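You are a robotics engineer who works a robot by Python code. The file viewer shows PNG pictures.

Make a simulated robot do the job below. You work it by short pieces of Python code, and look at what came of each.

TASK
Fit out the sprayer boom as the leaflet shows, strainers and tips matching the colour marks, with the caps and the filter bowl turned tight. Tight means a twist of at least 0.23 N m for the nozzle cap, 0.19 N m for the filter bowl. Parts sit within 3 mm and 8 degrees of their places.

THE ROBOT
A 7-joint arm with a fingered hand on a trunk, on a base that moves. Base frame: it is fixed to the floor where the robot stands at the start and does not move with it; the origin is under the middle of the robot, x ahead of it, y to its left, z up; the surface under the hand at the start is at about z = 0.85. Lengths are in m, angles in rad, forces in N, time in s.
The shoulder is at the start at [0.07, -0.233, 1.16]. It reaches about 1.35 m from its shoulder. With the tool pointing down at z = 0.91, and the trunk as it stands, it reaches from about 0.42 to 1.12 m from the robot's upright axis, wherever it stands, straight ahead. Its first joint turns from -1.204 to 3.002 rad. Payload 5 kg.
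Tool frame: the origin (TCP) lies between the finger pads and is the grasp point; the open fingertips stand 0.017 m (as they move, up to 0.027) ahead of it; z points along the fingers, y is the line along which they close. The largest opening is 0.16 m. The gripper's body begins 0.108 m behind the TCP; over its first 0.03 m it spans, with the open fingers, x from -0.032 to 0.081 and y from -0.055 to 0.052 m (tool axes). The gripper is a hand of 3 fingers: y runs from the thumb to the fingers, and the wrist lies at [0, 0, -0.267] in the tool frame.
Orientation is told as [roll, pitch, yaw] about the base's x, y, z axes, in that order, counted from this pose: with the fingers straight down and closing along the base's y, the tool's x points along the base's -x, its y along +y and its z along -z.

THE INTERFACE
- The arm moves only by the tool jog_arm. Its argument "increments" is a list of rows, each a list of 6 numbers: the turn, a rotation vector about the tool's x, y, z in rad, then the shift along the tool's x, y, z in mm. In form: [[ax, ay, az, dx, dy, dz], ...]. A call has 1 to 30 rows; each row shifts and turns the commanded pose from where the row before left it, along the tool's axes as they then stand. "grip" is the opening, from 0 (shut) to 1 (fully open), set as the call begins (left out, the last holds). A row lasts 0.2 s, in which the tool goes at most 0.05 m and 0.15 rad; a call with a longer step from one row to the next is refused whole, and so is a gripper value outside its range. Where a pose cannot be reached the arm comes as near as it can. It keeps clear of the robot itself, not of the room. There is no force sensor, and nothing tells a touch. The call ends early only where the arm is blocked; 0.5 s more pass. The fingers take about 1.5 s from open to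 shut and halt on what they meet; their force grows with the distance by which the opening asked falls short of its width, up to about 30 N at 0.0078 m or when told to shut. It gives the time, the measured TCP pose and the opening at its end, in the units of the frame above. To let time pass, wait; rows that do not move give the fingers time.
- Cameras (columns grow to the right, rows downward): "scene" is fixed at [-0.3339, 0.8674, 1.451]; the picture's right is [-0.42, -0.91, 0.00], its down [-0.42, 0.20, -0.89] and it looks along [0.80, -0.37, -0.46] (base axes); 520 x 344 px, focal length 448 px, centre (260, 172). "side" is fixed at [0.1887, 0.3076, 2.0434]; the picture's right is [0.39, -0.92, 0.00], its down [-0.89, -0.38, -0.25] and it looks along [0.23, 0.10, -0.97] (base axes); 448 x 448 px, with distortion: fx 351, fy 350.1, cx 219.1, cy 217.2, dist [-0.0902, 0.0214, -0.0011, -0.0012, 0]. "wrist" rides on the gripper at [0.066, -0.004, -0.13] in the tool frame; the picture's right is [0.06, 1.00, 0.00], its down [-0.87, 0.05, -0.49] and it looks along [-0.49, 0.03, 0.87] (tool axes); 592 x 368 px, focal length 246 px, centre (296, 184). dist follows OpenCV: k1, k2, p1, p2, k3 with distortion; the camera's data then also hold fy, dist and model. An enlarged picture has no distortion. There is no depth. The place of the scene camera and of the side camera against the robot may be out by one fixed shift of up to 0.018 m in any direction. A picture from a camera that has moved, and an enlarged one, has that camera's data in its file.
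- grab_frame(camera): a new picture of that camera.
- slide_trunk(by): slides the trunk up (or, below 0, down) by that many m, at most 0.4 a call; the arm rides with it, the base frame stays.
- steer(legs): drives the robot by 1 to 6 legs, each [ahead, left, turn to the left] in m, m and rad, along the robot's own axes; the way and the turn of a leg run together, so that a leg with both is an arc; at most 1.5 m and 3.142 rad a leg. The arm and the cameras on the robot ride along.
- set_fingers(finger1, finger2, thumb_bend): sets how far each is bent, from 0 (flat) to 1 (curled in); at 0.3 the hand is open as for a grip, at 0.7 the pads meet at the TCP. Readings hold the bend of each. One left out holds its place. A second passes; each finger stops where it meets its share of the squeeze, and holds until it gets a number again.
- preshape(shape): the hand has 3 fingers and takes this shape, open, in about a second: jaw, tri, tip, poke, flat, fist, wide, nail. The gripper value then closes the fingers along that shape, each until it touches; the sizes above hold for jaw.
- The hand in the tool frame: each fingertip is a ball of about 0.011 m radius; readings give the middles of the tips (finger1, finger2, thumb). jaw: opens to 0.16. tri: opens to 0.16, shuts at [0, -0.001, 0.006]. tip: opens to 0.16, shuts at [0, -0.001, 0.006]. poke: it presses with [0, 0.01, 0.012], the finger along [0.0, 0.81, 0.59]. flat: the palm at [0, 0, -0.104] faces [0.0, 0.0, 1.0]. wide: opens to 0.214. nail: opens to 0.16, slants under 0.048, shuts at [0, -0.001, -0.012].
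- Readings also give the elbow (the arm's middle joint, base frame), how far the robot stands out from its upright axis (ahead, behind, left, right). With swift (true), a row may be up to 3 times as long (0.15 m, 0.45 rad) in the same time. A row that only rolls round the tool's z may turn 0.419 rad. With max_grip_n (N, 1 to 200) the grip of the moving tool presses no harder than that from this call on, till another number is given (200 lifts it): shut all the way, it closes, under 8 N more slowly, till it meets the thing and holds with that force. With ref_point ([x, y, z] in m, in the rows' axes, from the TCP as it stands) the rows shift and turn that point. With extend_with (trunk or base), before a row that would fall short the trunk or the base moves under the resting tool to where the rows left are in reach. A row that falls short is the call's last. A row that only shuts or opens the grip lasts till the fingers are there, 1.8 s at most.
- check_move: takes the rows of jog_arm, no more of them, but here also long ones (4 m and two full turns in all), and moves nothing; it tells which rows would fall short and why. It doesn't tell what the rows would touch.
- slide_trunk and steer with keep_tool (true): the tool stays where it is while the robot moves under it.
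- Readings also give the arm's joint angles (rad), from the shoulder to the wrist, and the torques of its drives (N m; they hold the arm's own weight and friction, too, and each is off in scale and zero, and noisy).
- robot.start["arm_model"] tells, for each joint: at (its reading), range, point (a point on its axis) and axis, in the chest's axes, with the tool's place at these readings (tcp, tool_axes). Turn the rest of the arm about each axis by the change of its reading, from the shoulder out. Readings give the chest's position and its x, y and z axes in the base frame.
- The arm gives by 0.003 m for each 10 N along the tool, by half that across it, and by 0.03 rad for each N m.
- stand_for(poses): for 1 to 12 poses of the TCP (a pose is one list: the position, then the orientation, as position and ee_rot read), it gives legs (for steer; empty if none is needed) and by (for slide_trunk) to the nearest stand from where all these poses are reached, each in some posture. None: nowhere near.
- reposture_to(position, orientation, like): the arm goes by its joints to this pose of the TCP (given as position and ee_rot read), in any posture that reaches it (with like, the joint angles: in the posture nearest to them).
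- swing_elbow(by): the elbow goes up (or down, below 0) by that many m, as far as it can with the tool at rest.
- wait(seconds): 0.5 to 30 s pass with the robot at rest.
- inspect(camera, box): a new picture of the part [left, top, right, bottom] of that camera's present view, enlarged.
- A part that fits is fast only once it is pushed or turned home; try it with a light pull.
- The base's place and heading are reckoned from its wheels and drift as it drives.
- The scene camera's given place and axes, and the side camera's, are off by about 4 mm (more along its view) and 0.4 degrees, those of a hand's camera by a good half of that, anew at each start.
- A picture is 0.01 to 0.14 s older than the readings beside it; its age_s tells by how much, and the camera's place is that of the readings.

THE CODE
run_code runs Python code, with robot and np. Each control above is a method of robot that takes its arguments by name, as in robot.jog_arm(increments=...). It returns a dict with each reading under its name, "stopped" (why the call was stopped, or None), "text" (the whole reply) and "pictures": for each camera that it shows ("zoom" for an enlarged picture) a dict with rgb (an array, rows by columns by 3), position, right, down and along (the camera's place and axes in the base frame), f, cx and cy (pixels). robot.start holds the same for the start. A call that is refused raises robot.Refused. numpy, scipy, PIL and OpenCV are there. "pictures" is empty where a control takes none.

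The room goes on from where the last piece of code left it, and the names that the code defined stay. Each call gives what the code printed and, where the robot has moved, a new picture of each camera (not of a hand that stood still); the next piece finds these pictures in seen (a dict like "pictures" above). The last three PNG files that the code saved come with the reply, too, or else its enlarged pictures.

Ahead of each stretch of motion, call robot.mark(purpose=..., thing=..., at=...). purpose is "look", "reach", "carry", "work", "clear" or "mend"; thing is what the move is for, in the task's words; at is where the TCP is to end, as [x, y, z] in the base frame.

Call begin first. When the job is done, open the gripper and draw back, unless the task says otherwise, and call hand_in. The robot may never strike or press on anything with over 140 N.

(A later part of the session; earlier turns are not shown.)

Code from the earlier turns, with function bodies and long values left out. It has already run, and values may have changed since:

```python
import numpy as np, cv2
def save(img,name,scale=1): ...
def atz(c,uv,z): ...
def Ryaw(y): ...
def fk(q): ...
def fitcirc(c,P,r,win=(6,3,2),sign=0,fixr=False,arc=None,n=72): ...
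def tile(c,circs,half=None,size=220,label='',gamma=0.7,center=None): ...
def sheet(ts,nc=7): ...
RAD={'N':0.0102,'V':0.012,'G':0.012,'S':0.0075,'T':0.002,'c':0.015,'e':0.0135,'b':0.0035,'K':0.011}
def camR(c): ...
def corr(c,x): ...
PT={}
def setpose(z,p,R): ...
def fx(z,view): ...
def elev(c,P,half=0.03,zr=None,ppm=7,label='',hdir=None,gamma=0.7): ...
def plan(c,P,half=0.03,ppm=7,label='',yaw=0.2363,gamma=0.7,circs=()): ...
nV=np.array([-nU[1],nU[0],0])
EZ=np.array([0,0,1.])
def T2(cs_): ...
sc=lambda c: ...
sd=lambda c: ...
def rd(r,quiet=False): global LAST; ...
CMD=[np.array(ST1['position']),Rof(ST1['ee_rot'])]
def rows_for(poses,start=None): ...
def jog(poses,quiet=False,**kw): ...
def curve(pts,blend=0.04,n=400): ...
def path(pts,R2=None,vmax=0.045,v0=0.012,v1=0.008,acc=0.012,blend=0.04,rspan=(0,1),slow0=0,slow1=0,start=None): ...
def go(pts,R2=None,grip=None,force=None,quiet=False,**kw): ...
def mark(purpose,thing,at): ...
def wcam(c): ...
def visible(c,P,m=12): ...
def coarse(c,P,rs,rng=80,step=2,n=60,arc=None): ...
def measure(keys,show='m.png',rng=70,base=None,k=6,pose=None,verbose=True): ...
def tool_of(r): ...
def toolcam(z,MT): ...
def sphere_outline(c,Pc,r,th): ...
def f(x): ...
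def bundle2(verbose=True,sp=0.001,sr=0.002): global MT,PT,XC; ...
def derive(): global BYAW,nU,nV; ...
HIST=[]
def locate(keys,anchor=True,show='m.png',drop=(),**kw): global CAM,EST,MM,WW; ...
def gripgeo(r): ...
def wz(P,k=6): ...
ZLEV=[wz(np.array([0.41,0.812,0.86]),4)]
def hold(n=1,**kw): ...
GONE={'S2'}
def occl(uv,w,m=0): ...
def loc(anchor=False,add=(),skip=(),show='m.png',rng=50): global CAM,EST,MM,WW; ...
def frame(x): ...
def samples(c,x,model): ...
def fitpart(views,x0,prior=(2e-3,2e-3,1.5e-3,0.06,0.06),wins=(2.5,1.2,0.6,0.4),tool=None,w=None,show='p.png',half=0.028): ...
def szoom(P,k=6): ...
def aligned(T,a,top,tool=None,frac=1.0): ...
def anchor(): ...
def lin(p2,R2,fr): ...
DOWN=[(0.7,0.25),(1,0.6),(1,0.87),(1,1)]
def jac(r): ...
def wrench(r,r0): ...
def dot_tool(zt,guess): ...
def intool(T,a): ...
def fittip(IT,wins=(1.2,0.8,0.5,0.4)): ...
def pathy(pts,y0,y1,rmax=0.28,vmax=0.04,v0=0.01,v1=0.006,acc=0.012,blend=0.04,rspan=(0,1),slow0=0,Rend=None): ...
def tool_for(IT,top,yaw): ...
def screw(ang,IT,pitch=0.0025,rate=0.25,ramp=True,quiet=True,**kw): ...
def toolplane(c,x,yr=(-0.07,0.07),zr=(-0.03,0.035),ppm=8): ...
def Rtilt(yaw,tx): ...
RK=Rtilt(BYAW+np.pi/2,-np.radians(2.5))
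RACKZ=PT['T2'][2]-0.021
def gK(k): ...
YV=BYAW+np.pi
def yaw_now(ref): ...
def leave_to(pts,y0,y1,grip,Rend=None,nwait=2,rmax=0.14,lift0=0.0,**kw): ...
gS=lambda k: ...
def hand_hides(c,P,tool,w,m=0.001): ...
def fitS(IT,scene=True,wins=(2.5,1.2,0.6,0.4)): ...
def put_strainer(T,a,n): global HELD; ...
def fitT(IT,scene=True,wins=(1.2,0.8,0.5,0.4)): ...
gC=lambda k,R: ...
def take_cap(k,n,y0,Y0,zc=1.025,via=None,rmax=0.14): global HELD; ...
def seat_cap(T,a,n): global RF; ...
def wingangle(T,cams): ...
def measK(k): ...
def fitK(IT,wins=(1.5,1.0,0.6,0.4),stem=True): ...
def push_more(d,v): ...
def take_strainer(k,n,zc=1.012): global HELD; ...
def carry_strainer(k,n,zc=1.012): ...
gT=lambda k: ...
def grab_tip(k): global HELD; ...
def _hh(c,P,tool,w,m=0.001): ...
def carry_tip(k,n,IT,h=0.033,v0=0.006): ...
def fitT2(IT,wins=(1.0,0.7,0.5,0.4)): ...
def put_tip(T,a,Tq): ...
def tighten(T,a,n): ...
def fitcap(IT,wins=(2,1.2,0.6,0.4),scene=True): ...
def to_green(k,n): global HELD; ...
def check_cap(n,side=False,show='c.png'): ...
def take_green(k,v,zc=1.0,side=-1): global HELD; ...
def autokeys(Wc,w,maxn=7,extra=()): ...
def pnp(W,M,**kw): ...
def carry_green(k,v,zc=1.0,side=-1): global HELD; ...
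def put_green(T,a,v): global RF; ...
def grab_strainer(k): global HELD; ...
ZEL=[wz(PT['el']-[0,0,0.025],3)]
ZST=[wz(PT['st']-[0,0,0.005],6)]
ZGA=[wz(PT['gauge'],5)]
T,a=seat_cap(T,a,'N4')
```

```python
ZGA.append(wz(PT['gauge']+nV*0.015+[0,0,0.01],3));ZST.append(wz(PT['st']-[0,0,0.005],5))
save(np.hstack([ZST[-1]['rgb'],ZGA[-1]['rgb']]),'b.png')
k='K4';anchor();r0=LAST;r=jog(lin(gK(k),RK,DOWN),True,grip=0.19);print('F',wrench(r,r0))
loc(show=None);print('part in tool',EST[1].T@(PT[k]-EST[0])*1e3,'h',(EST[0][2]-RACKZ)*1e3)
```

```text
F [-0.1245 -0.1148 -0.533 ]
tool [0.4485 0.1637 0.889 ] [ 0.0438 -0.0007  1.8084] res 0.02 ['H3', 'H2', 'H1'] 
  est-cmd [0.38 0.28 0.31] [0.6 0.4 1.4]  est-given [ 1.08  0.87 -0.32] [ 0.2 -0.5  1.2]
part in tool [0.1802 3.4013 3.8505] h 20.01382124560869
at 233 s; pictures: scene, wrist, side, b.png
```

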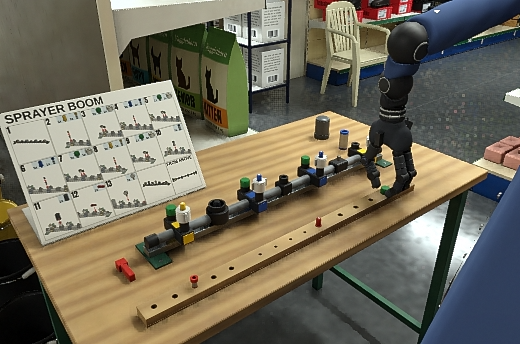

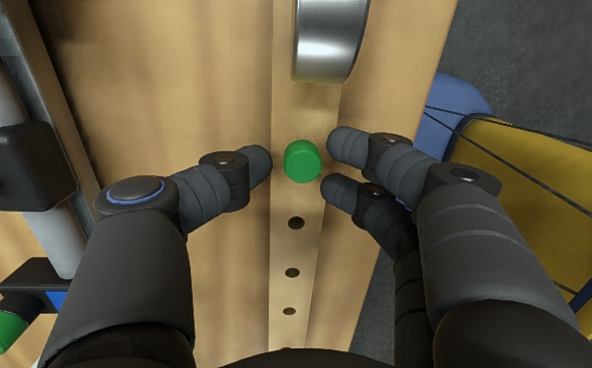

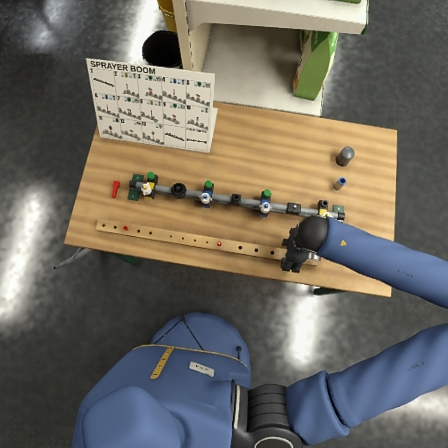

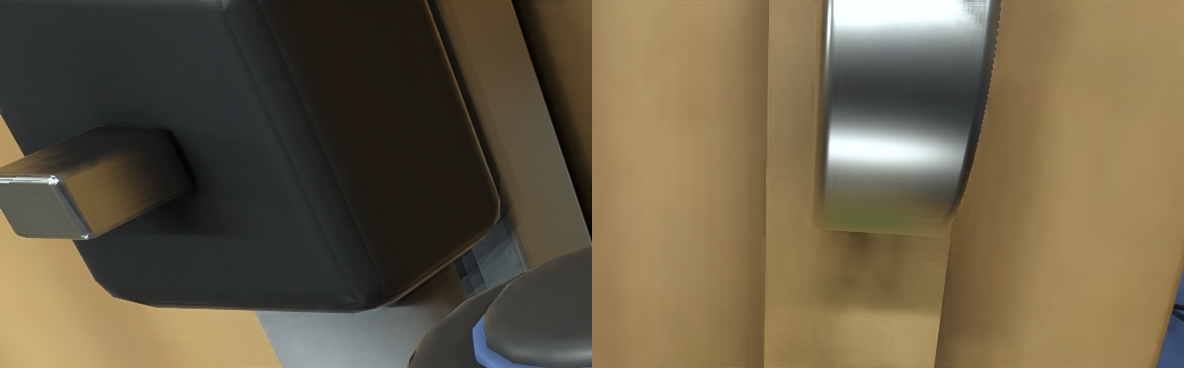

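```python
T,a=carry_green('K4','V4',side=+1)
```

```text
t 234.9 pos [0.4474, 0.162, 0.8895] rot [0.044, 0.0, 1.811] w 0.0133 stopped None
   err [-0.7 -1.4  0.8] [-0.1  0.4  4. ] q [2.288, 0.895, -2.241, 2.393, -1.218, 0.272, -0.155] tau [31.53, -16.57, 16.39, -2.06, -0.21, 0.04, 0.06]
   tips [[0.0151, 0.0161, 0.0068], [-0.0148, 0.0153, 0.0059], [0.0008, -0.0186, 0.0039]] [0.67, 0.68, 0.66] chest [-0.1259, 0.2985, 1.1596]
F [-0.1108 -0.1127  0.6326]
t 239.0 pos [0.6483, 0.1178, 0.9516] rot [0.053, 0.001, -2.908] w 0.0128 stopped None
   err [-0.8 -0.  -0.6] [-0.7 -1.2 -2.6] q [2.358, 0.806, -2.374, 1.944, -1.262, 0.379, -2.135] tau [38.28, -18.19, 18.93, -4.7, -0.18, -0.18, 0.11]
   tips [[0.0151, 0.0161, 0.0068], [-0.0147, 0.0144, 0.0056], [-0.0007, -0.018, 0.004]] [0.67, 0.68, 0.66] chest [-0.1248, 0.2986, 1.1606]
tool [0.65   0.1193 0.9527] [ 0.0518  0.0024 -2.9071] res 0.01 ['b4', 'H4'] 
  est-cmd [0.89 1.51 0.47] [ 0.7 -2.3 -1.7]  est-given [0.89 1.16 0.88] [0.8 0.3 0.1]
part top [0.6514 0.1165 0.9495] lean deg [-1.62 -0.34] | in tool [0.73 2.9  3.34] [-1.79 -3.01]
stem end-V [0.2228 2.6635 6.681 ]
at 239 s; pictures: scene, wrist, side, m.png, p.png
```

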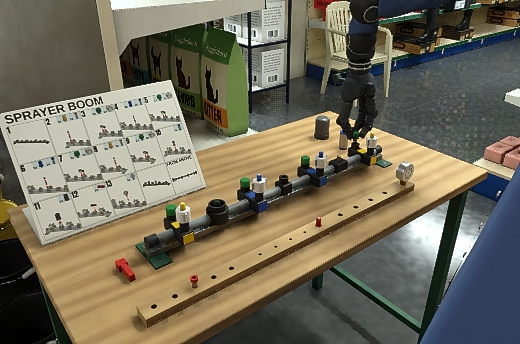

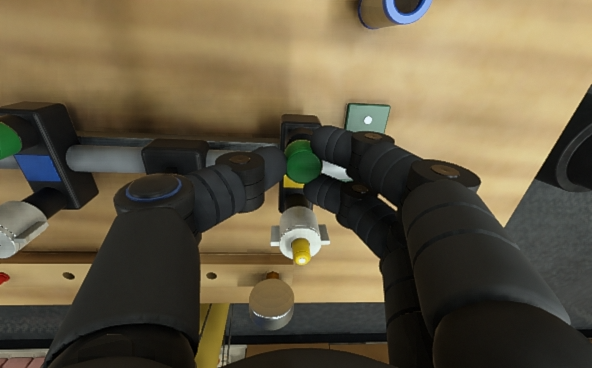

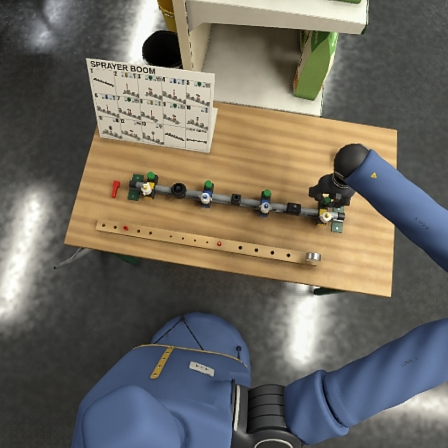

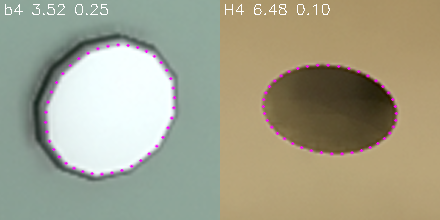

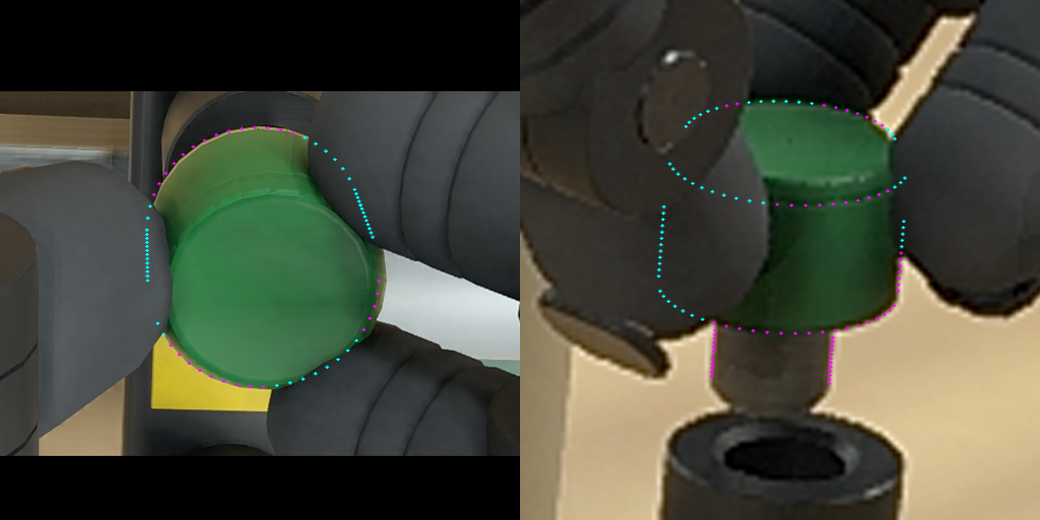

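```python
put_green(T,a,'V4')
```

```text
F [ 0.3323 -1.1358 -3.4593]
tool [0.6487 0.1165 0.943 ] [ 0.0563  0.0079 -2.9061] res 0.01 ['b4', 'H1'] 
  est-cmd [-0.71 -0.06  0.87] [-4.8  2.1  0.9]  est-given [2.49 2.18 1.14] [ 1.9 -0.1 -0.4]
part top [0.6504 0.1134 0.9402] lean deg [-1.47  1.02] | in tool [0.92 3.32 3.  ] [-1.64 -4.55]
bottom-V [-0.3738 -0.0288  9.252 ]
F [ -2.0668  -1.0542 -19.4544]
tool [0.6478 0.1177 0.9318] [ 0.0569  0.0114 -2.9067] res 0.0 ['H1'] 
  est-cmd [-1.07  1.12  6.05] [ 0.2 -3.6 -0.6]  est-given [ 1.13  1.32 -0.56] [ 0.4 -0.9 -1.4]
part top [0.6497 0.1142 0.9314] lean deg [-1.1  1. ] | in tool [1.05 3.76 0.58] [-1.49 -4.48]
bottom-V [-0.9799  0.8239  0.4918]
at 242 s; pictures: scene, wrist, side, p.png, b.png
```

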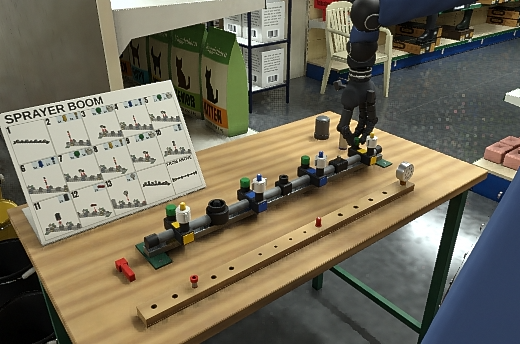

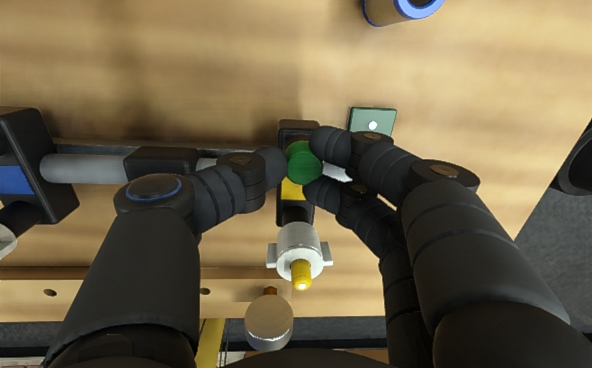

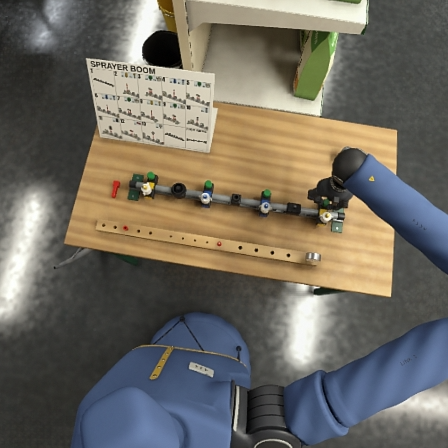

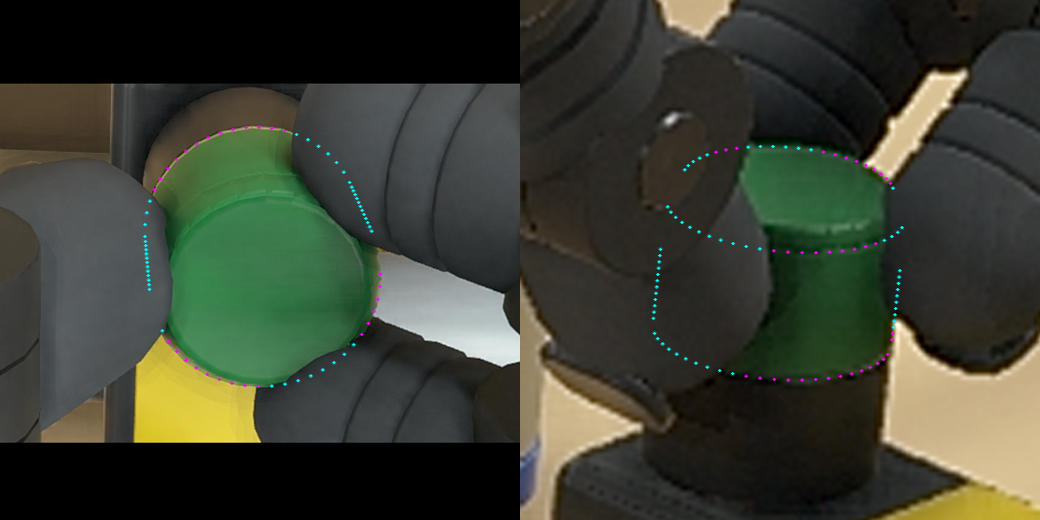

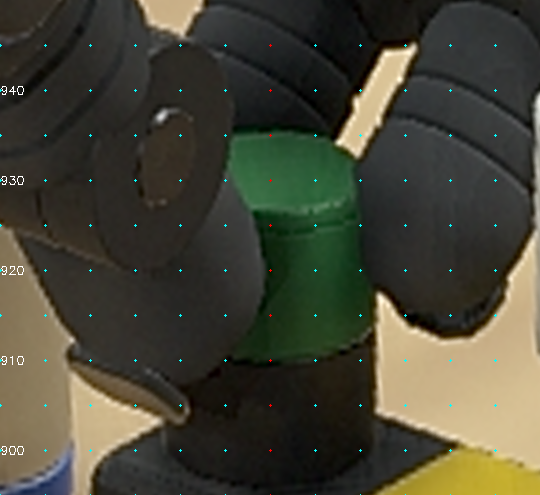

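```python
z1=robot.inspect(camera='scene',box=[28,185,128,245])['pictures']['zoom']['rgb']
z2=robot.inspect(camera='scene',box=[112,135,208,215])['pictures']['zoom']['rgb']
z3=robot.inspect(camera='side',box=[92,110,172,150])['pictures']['zoom']['rgb']
z4=robot.inspect(camera='side',box=[150,95,220,155])['pictures']['zoom']['rgb']
def up(im,h=620): return cv2.resize(im,(int(im.shape[1]*h/im.shape[0]),h),interpolation=cv2.INTER_CUBIC)
save(np.hstack([up(z1),up(z2)]),'a.png');save(np.hstack([up(z3,500),up(z4,500)]),'b.png')
save(np.hstack([up(szoom(PT['F'])['rgb'],500),up(szoom(PT['bowl']-[0,0,0.03])['rgb'],500)]),'c.png')
print({k:v for k,v in PT.items()})
```

```text
{'G': array([0.5532, 0.3987, 0.9167]), 'N1': array([0.4557, 0.6838, 0.9388]), 'N2': array([0.5026, 0.4894, 0.9388]), 'N3': array([0.5494, 0.2949, 0.9388]), 'N4': array([0.5962, 0.1005, 0.9388]), 'S1': array([0.2947, 0.789 , 0.8908]), 'S2': array([0.3045, 0.7482, 0.8908]), 'S3': array([0.3142, 0.7073, 0.8908]), 'S4': array([0.3241, 0.6665, 0.8908]), 'S5': array([0.3339, 0.6257, 0.8908]), 'T1': array([0.3507, 0.5557, 0.89  ]), 'T2': array([0.3606, 0.515 , 0.89  ]), 'T3': array([0.3703, 0.4742, 0.89  ]), 'T4': array([0.3802, 0.4334, 0.89  ]), 'T5': array([0.39  , 0.3925, 0.89  ]), 'V1': array([0.5101, 0.6969, 0.9148]), 'V2': array([0.5569, 0.5025, 0.9148]), 'V3': array([0.6038, 0.3081, 0.9148]), 'V4': array([0.6504, 0.1137, 0.9148]), 'b1': array([0.4327, 0.7452, 0.8562]), 'b3': array([0.6034, 0.0355, 0.8563]), 'b4': array([0.6734, 0.0523, 0.8562]), 'cA': array([0.5775, 0.7923, 0.8748]), 'cB': array([0.8391, 0.2157, 0.8748]), 'cC': array([ 0.8702, -0.0111,  0.8748]), 'cD': array([ 0.7167, -0.0581,  0.8748]), 'el': array([0.754 , 0.0815, 0.9088]), 'K1': array([0.4068, 0.3226, 0.8854]), 'K2': array([0.4195, 0.2693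, 0.8854]), 'K3': array([0.4321, 0.2161, 0.8854]), 'K4': array([0.4451, 0.1627, 0.8853]), 'F': array([0.5063, 0.5931, 0.9148]), 'st': array([0.5999, 0.2043, 0.9148]), 'Q1': array([0.4557, 0.6838, 0.9468]), 'U1': array([0.4544, 0.6836, 0.9678]), 'C1': array([0.4556, 0.6836, 0.9532]), 'Q2': array([0.5024, 0.4893, 0.9468]), 'Q3': array([0.5494, 0.2949, 0.9468]), 'bowl': array([0.8607, 0.0962, 0.9205]), 'H1': array([0.4067, 0.323 , 0.869 ]), 'H2': array([0.4196, 0.2695, 0.869 ]), 'H3': array([0.4325, 0.2161, 0.869 ]), 'H4': array([0.4453, 0.1626, 0.869 ]), 'Q4': array([0.5962, 0.1005, 0.9468]), 'gauge': array([0.4638, 0.0859, 0.904 ])}
at 242 s; pictures: a.png, b.png, c.png
```

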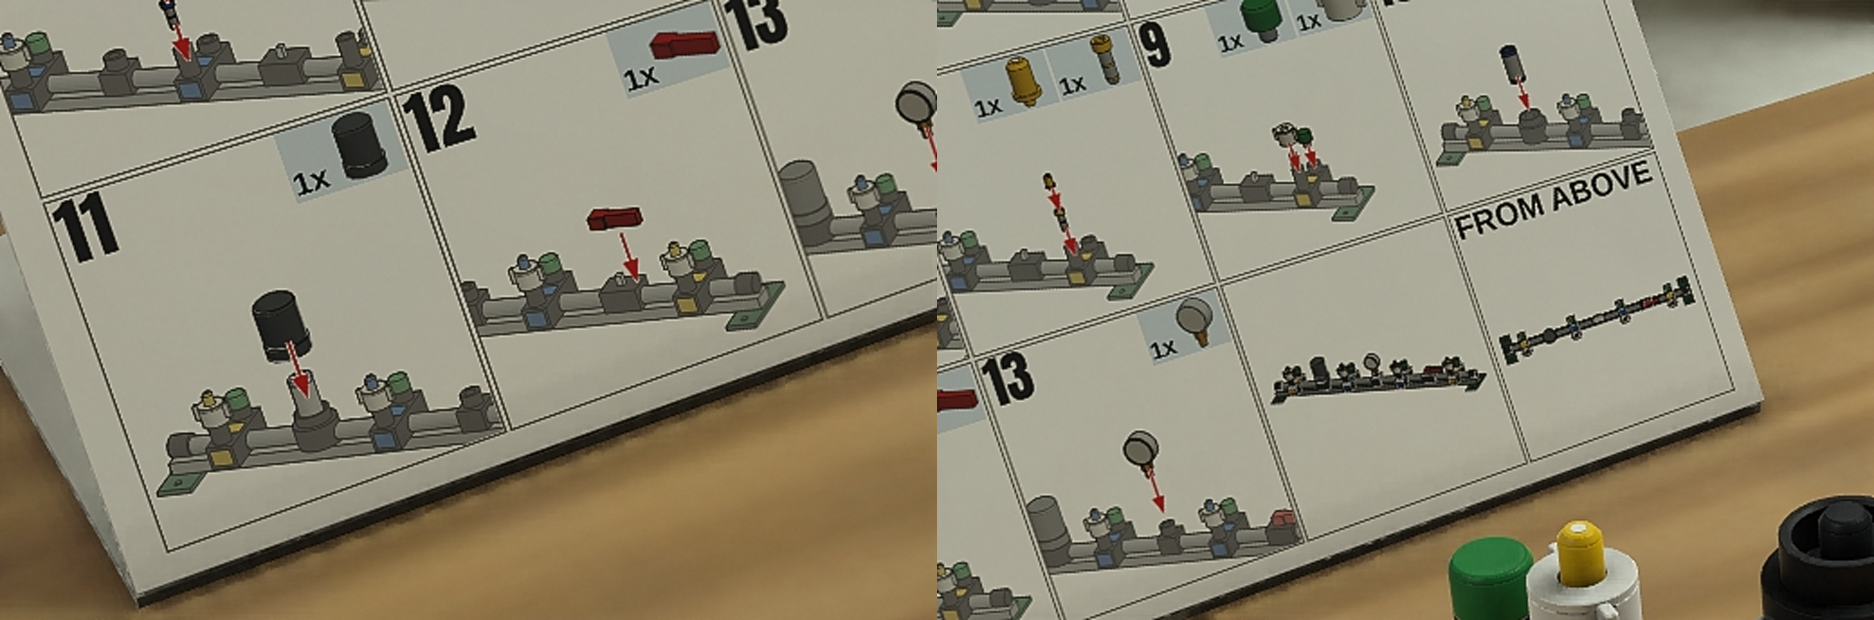

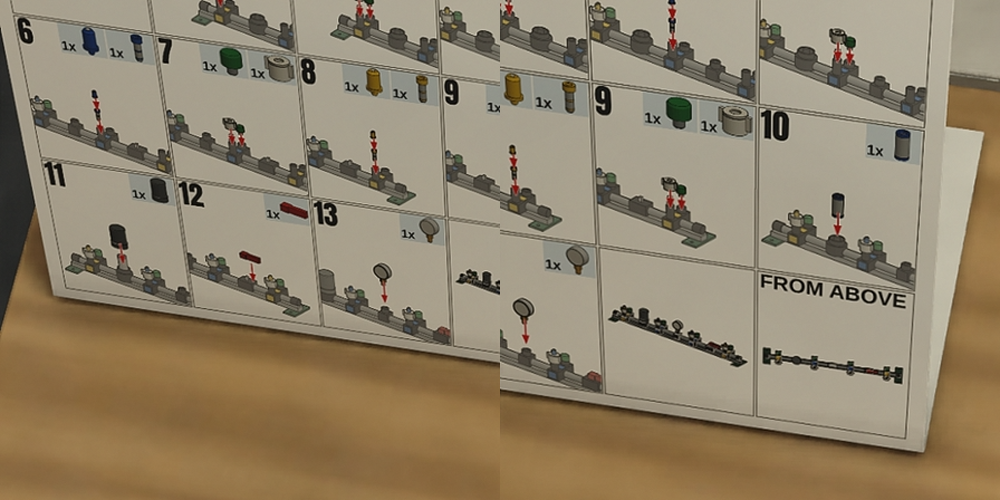

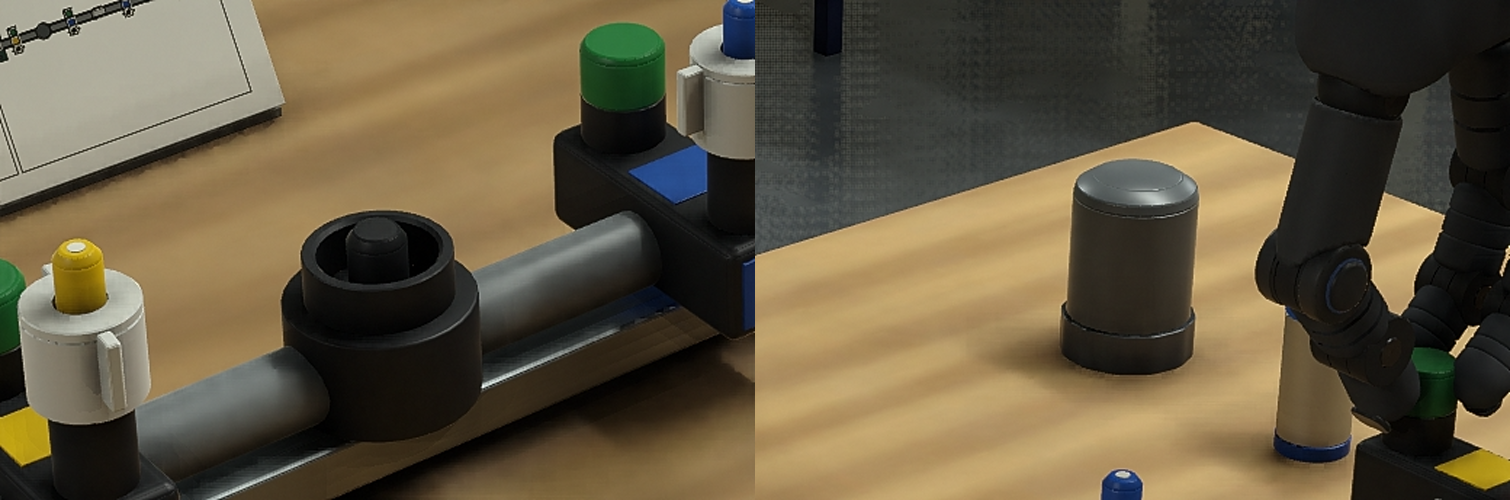

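```python
YE=YV;RE=Ryaw(YE)
gE=lambda:PT['el']+[0,0,-0.007]-RE@[0,0.0035,0]
g=gE();p=CMD[0].copy()
mark('reach','filter element',g)
r=leave_to([np.r_[p[:2],0.975],np.r_[g[:2],0.97],g+[0,0,0.03]],yaw_now(YV),YE,0.25,lift0=0.006,blend=[0.025,0.03],nwait=2,vmax=0.04)
HELD=False;GONE.add('V4');loc(add=['el'])
print('el in tool',EST[1].T@(PT['el']-EST[0])*1e3)
save(np.hstack([elev(szoom(PT['V4']),PT['V4'],half=0.03,zr=(0.895,0.95),ppm=8)[:368],wz(PT['el']-[0,0,0.01],4)['rgb']]),'b.png')
```

```text
t 244.3 pos [0.751, 0.0824, 0.9317] rot [-0.006, 0.0, -2.906] w 0.0403 stopped None
   err [-2.1 -2.5 -0.1] [ 5.8  1.4 -0.6] q [2.243, 0.799, -2.365, 1.662, -1.251, 0.421, -2.368] tau [42.38, -17.43, 18.63, -5.14, -0.07, -0.06, 0.08]
   tips [[0.0151, 0.0312, 0.0063], [-0.0151, 0.0301, 0.0056], [0.0002, -0.0322, 0.0048]] [0.6, 0.6, 0.6] chest [-0.1251, 0.2996, 1.1596]
outlier b4 4.58
tool [0.7467 0.0816 0.9158] [-0.013   0.0051 -2.8522] res 0.05 ['el', 'b3'] 
  est-cmd [ -6.41  -3.37 -16.08] [13.9 -1.5 53.2]  est-given [ -5.04  -1.81 -15.66] [ 9.7 -1.6 51.2]
el in tool [6.8869 2.1894 6.9284]
at 244 s; pictures: scene, wrist, side, m.png, b.png
```

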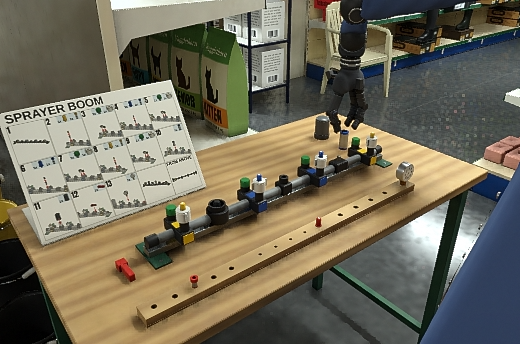

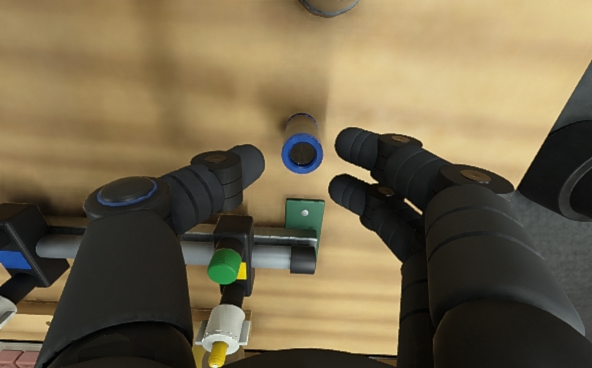

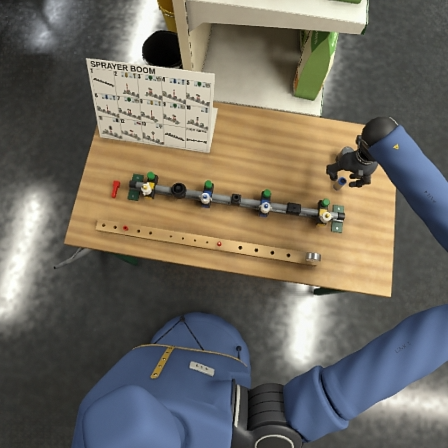

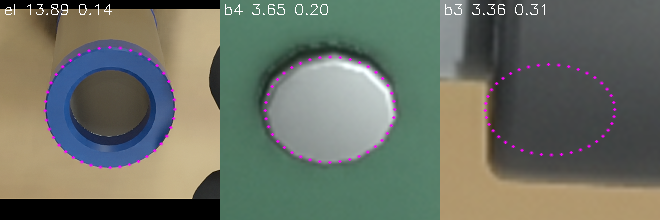

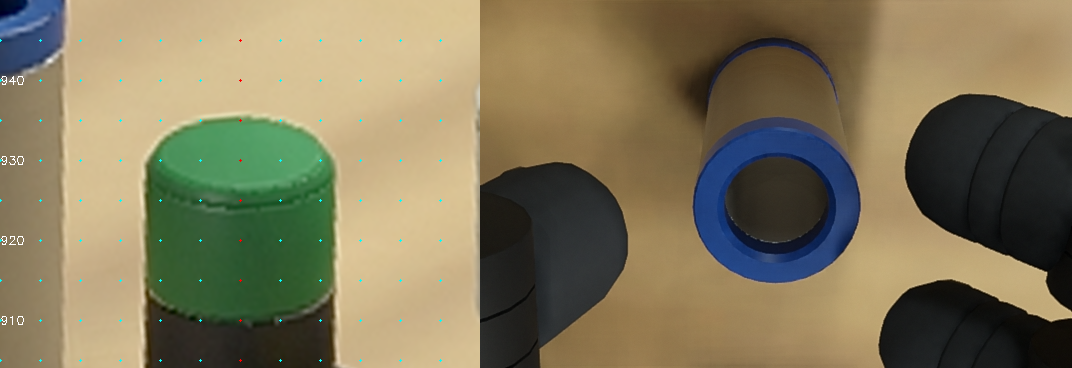

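```python
HIST.pop();loc(add=['el'],skip=['b3'])
print('el in tool',EST[1].T@(PT['el']-EST[0])*1e3)
mEw=[('c',0,0.0139,'all'),('l',0.008,0.05,0.0132)]
zE=wz(PT['el']-[0,0,0.01],4)
for r_ in (0.0085,0.0100):
    print(fitcirc(zE,PT['el'],r_,win=(3,2)))
save(elev(szoom(PT['el']-[0,0,0.03]),PT['el'],half=0.03,zr=(0.84,0.92),ppm=8),'b.png')
```

```text
tool [0.753  0.0844 0.9318] [-0.0044  0.0006 -2.9038] res 0.01 ['el', 'b4'] 
  est-cmd [-0.1  -0.57 -0.06] [4.4 0.5 1.6]  est-given [1.27 0.99 0.36] [ 0.2  0.5 -0.4]
el in tool [ 0.2106  3.0695 22.9264]
(array([0.7542, 0.0816, 0.9088]), np.float64(0.008706226974428929), 0.12294543950368632)
(array([0.7538, 0.0815, 0.9088]), np.float64(0.009872506911669588), 0.05184176174323789)
at 244 s; pictures: m.png, b.png
```

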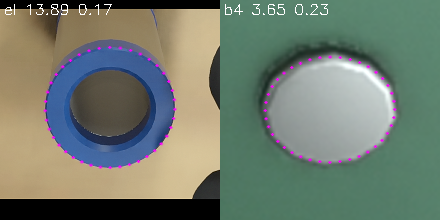

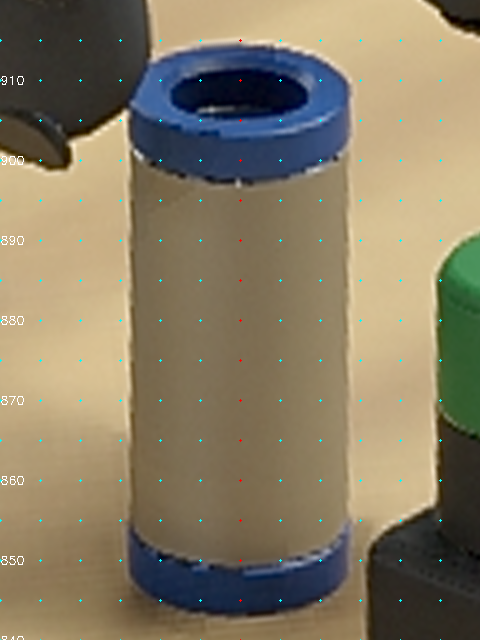

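```python
k='el';g=gE();anchor();r0=LAST
r=jog(lin(g,RE,DOWN),True);print('F',wrench(r,r0))
loc(add=[k],skip=['b3'],show=None);e=EST[1].T@(PT[k]-EST[0])*1e3;print('part in tool',e)
assert np.abs(e-[0,3.5,-7]).max()<2.5
r=hold(1,grip=0,max_grip_n=15);HELD=True;GONE.add(k)
mEw=[('c',0,0.0139,'all'),('c',0,0.0099,'all'),('l',0.008,0.05,0.0136)]
mEs=[('c',0,0.0139,'all'),('l',0.025,0.053,0.0137),('l',0.054,0.060,0.0139),('c',0.060,0.0139,'front'),('c',0.054,0.0139,'front')]
def fitE(IT,wins=(2.0,1.0,0.5,0.4),ms=None):
    T0=EST[0]+EST[1]@IT[0];a0=EST[1]@IT[1]
    z=wz(T0-[0,0,0.01],4);z['geo']=True
    return fitpart([(z,mEw),(szoom(T0-[0,0,0.03]),ms or mEs)],np.r_[T0,a0[:2]/-a0[2]],prior=(1.5e-3,1.5e-3,1e-3,0.05,0.05),wins=wins,w=-1,half=0.04)
T,a=fitE(intool(PT[k]+[0,0,0.0007],-EZ))
```

```text
F [0.0621 0.1326 1.0193]
tool [0.7538 0.0853 0.9011] [ 0.0016  0.0044 -2.9049] res 0.01 ['el', 'b4'] 
  est-cmd [ 0.64  0.39 -0.78] [-0.5 -4.7  0.5]  est-given [ 2.28  1.18 -1.19] [ 0.6 -0.4 -0.6]
part in tool [-0.6788  3.7366 -7.7789]
t 246.8 pos [0.7531, 0.0837, 0.9012] rot [-0.001, 0.004, -2.907] w 0.0185 stopped None
   err [-0.  -1.2 -0.6] [ 1.9 -3.7 -1.6] q [2.204, 0.806, -2.363, 1.672, -1.222, 0.38, -2.353] tau [42.76, -17.16, 19.06, -4.65, -0.02, -0.13, 0.06]
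   tips [[0.0154, 0.0199, 0.0067], [-0.0144, 0.0214, 0.0056], [-0.0001, -0.0207, 0.0058]] [0.65, 0.65, 0.65] chest [-0.1249, 0.2993, 1.1596]
part top [0.7539 0.0821 0.9089] lean deg [ 1.04 -0.18] | in tool [-0.58  3.2  -7.88] [0.71 0.33]
at 247 s; pictures: scene, wrist, side, p.png
```

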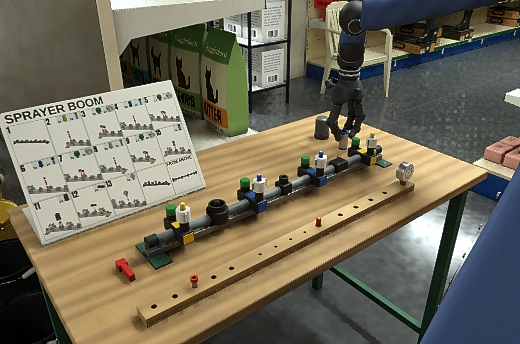

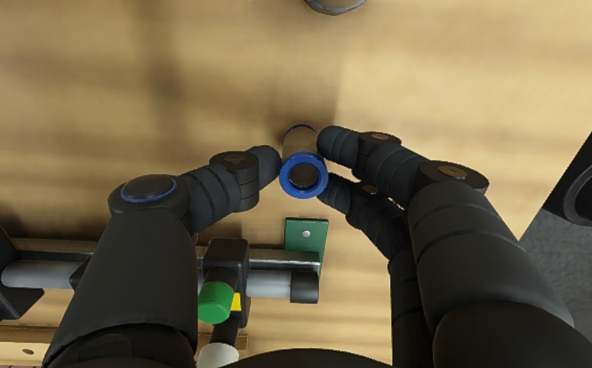

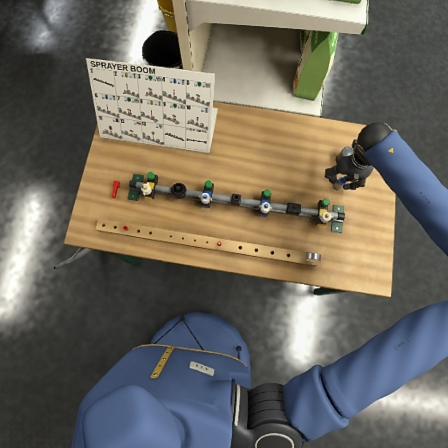

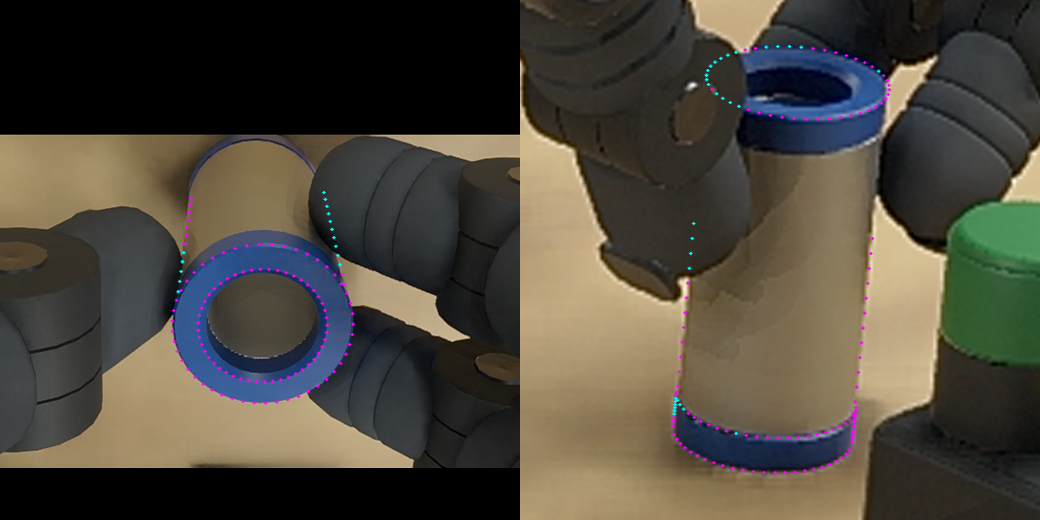

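```python
ITE=intool(T,a);anchor()
t,Rt=tool_for(ITE,np.r_[PT['F'][:2],0.993],YE);p=CMD[0].copy()
mark('carry','filter element',t)
r=leave_to([np.r_[p[:2],1.02],np.r_[t[:2],1.025],t],YE,YE,None,nwait=0,blend=[0.09,0.035],Rend=Rt,vmax=0.048)
loc(skip=['F']);T,a=fitE(ITE);print('bottom-F',(T+0.060*a-PT['F'])*1e3)
save(np.hstack([wz(PT['F'],4)['rgb'],cv2.resize(szoom(PT['F']+[0,0,0.01])['rgb'],(556,368))]),'b.png')
```

```text
t 250.7 pos [0.5052, 0.5956, 0.9846] rot [-0.007, -0.015, -2.906] w 0.0165 stopped None
   err [-0.8 -0.8 -0.5] [ 0.7  2.8 -0.7] q [2.135, 0.157, -1.916, 1.763, -1.21, 0.51, -1.513] tau [47.05, 4.42, 18.65, -6.66, -0.03, -0.12, 0.09]
   tips [[0.0156, 0.019, 0.0062], [-0.015, 0.0203, 0.0069], [-0.0004, -0.0193, 0.0059]] [0.66, 0.65, 0.66] chest [-0.125, 0.3022, 1.16]
tool [0.5057 0.596  0.9838] [-0.0068 -0.0168 -2.9066] res 0.0 ['G', 'H3'] 
  est-cmd [-0.32 -0.45 -1.34] [ 0.1  4.5 -1.3]  est-given [-0.23  0.49  0.1 ] [ 0.4  0.3 -1.3]
part top [0.5056 0.5909 0.9918] lean deg [1.36 0.89] | in tool [-1.38  4.81 -8.03] [ 2.49 -0.16]
bottom-F [ 0.7318 -1.2658 17.0109]
at 251 s; pictures: scene, wrist, side, m.png, p.png, b.png
```

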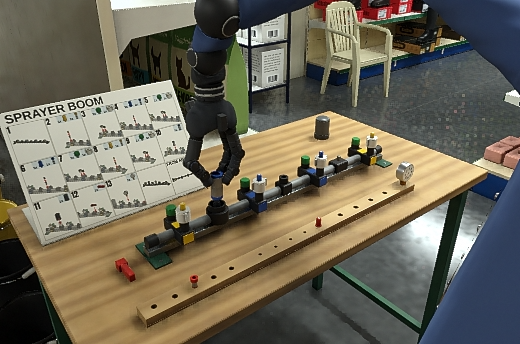

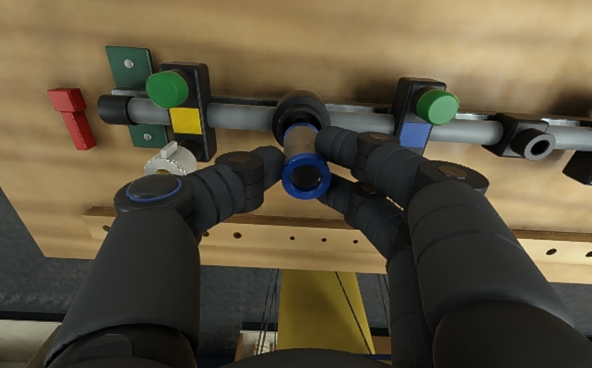

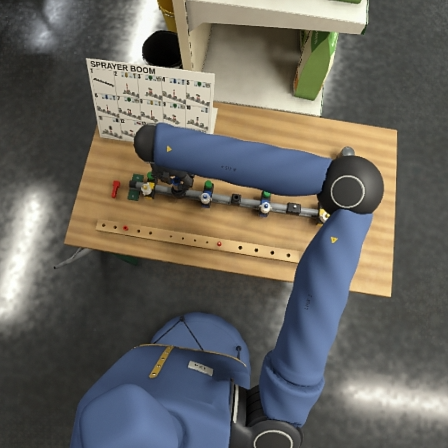

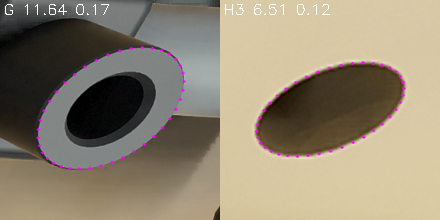

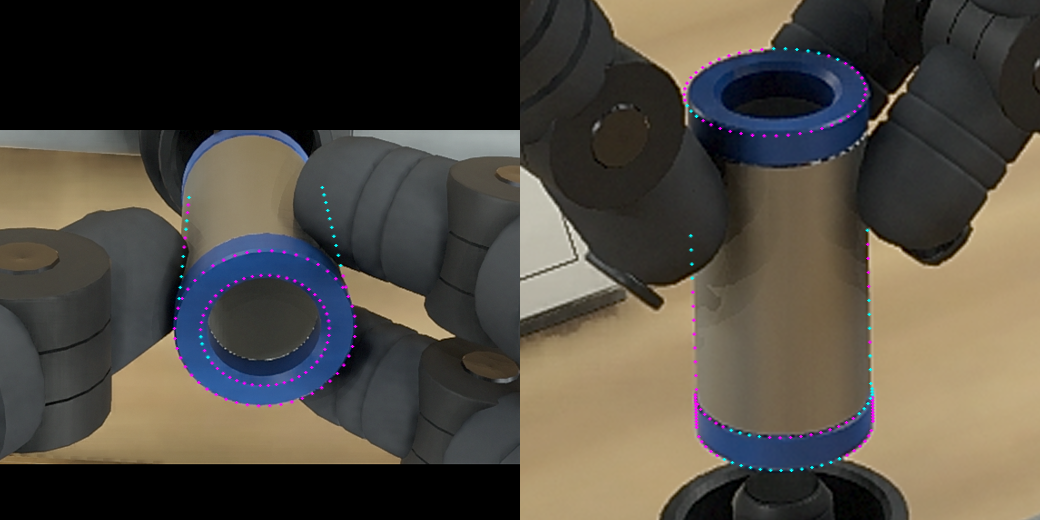

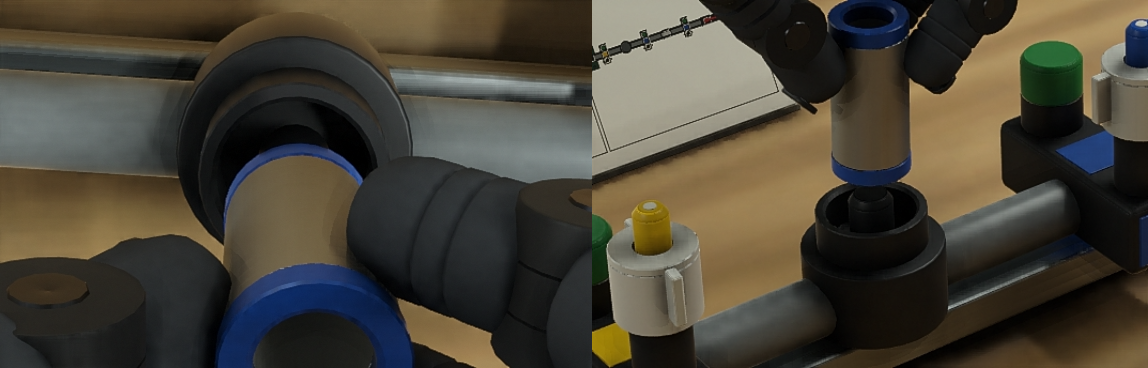

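```python
ts=[]
for k,r0 in [('S1',.0062),('S2',.0062),('S4',.0062),('S5',.0062),('T1',.0034),('T2',.0034),('T3',.0034),('T4',.0034)]:
    P0=np.r_[PT[k][:2],RACKZ];z=wz(P0)
    P=coarse(z,P0,[r0],25);P,rr,e=fitcirc(z,P,r0,win=(6,3,2));print(k,((P-P0)*1e3).round(2),round(rr*1e3,2),round(e,2));ts.append(tile(z,[(P,rr)],label=k))
save(sheet(ts,8),'a.png')
Pl=atz(setpose(WW,*CAM),(70,118),0.86);print(Pl)
ZLEV.append(wz(Pl,4));save(ZLEV[-1]['rgb'],'b.png')
```

```text
S1 [1.05 0.93 0.  ] 5.6 0.01
S2 [ 0.28 -4.72  0.  ] 6.49 0.31
S4 [0.7 0.8 0. ] 5.59 0.02
S5 [0.69 0.81 0.  ] 5.62 0.01
T1 [0.57 0.73 0.  ] 3.64 0.03
T2 [0.47 0.67 0.  ] 3.63 0.03
T3 [0.45 0.55 0.  ] 3.61 0.04
T4 [-3.3 -8.1  0. ] 3.2 0.17
[0.4335 0.8208 0.86  ]
at 251 s; pictures: a.png, b.png
```

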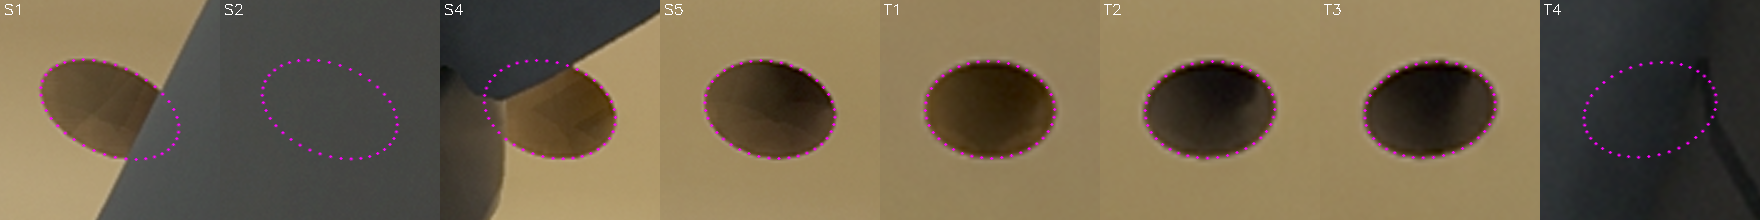

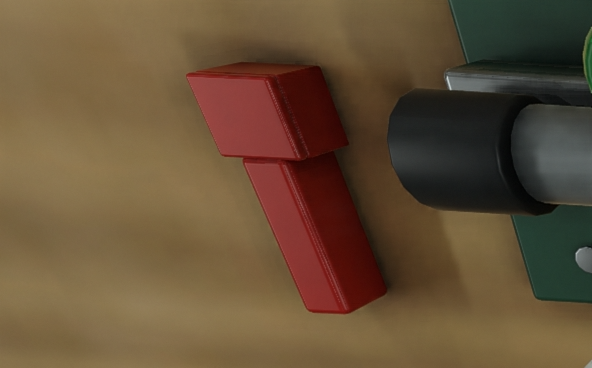

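```python
for k in ['S1','S2','S4','S5']: PT['H'+k]=np.r_[PT[k][:2],RACKZ];RAD['H'+k]=0.0056
for k in ['T1','T2','T3','T4']: PT['H'+k]=np.r_[PT[k][:2],RACKZ];RAD['H'+k]=0.00363
GONE.discard('b1')
loc(add=['b1','HS5','HT1','HT3','H3'],skip=['F'],rng=30)
ZLEV[-1]=wz(Pl,4)
T,a=fitE(intool(T,a),wins=(1.5,0.8,0.4));print('bottom-F',(T+0.060*a-PT['F'])*1e3)
mF=[('c',0,0.020,'all'),('c',0,0.0162,'all'),('c',0.012,0.026,'back')]
zF=wz(PT['F'],4);sF=szoom(PT['F'])
mFw=[('c',0,0.020,'front'),('c',0,0.0162,'front'),('c',0.012,0.026,'front'),('c',0.012,0.020,'front')]
mFs=[('c',0,0.020,'front'),('c',0,0.0162,'front'),('l',0.001,0.011,0.020),('l',0.015,0.03,0.026)]
TF,aF=fitpart([(zF,mFw),(sF,mFs)],np.r_[PT['F'],0,0],prior=(2e-3,2e-3,1e-3,0.003,0.003),wins=(1.5,0.8,0.5),w=0.3,half=0.035,show='b.png');print((TF-PT['F'])*1e3)
```

```text
tool [0.5054 0.5953 0.9837] [-0.0082 -0.0181 -2.9055] res 0.19 ['HT1', 'HT2', 'HS5', 'b1', 'G', 'HT3', 'H3'] 
  est-cmd [-0.67 -1.07 -1.48] [ 1.1  6.1 -0.2]  est-given [-0.58 -0.13 -0.03] [ 1.3  1.9 -0.2]
part top [0.5054 0.5904 0.9919] lean deg [1.49 1.5 ] | in tool [-1.22  4.76 -8.31] [ 2.83 -0.64]
bottom-F [ 0.6852 -1.1744 17.172 ]
part top [0.5065 0.5931 0.9145] lean deg [0.04 0.02] | in tool [ 1.81  2.96 69.08] [1.08 0.46]
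[ 0.1365  0.0018 -0.2794]
at 251 s; pictures: m.png, p.png, b.png
```

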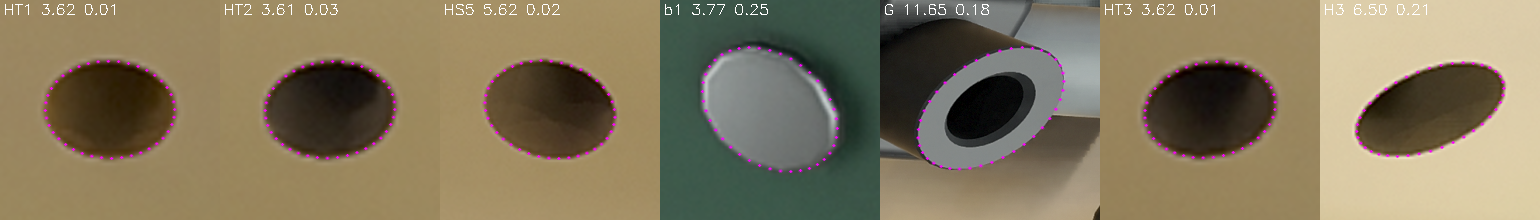

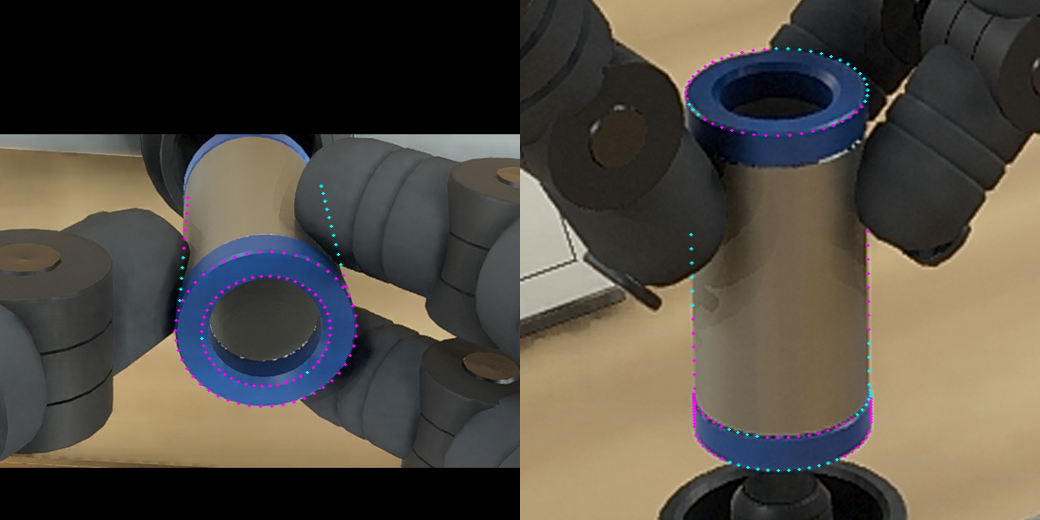

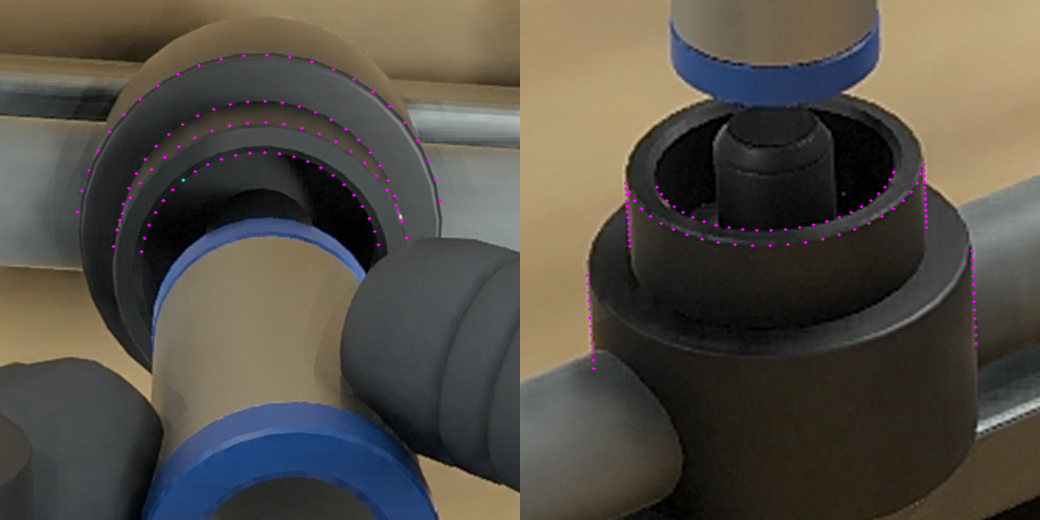

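```python
ITE=intool(T,a);anchor();RF=LAST
p1,R1=aligned(T,a,PT['F']+[0.0001,0,0.060-0.004],frac=0.8)
p1=p1-(R1@ITE[1])*[1,1,0]*0.055
r=jog(lin(p1,R1,[(0.7,0.1),(1,0.3),(1,0.55),(1,0.8),(1,1)]),True);print('F',wrench(r,RF))
loc(add=['b1','HS5','HT1','HT3'],skip=['F'],rng=30,show=None)
mEs2=[('c',0,0.0139,'all'),('l',0.025,0.046,0.0137),('c',0.006,0.0139,'front')]
T,a=fitE(ITE,ms=mEs2);print('bottom-F',(T+0.060*a-PT['F'])*1e3)
```

```text
F [ 0.429  -0.1307 -0.3467]
tool [0.5068 0.598  0.9635] [ 0.0082 -0.0467 -2.9061] res 0.21 ['HT1', 'HT2', 'b1', 'HS5', 'HT3', 'G', 'H3'] 
  est-cmd [0.96 0.41 1.07] [-1.6  3.2 -0.1]  est-given [1.16 0.01 0.26] [ 2.2  0.9 -1.2]
part top [0.5072 0.5933 0.9721] lean deg [-0.54  0.61] | in tool [-1.11  4.7  -8.49] [ 2.29 -1.19]
bottom-F [ 0.3287  0.8586 -2.7401]
at 252 s; pictures: scene, wrist, side, p.png
```

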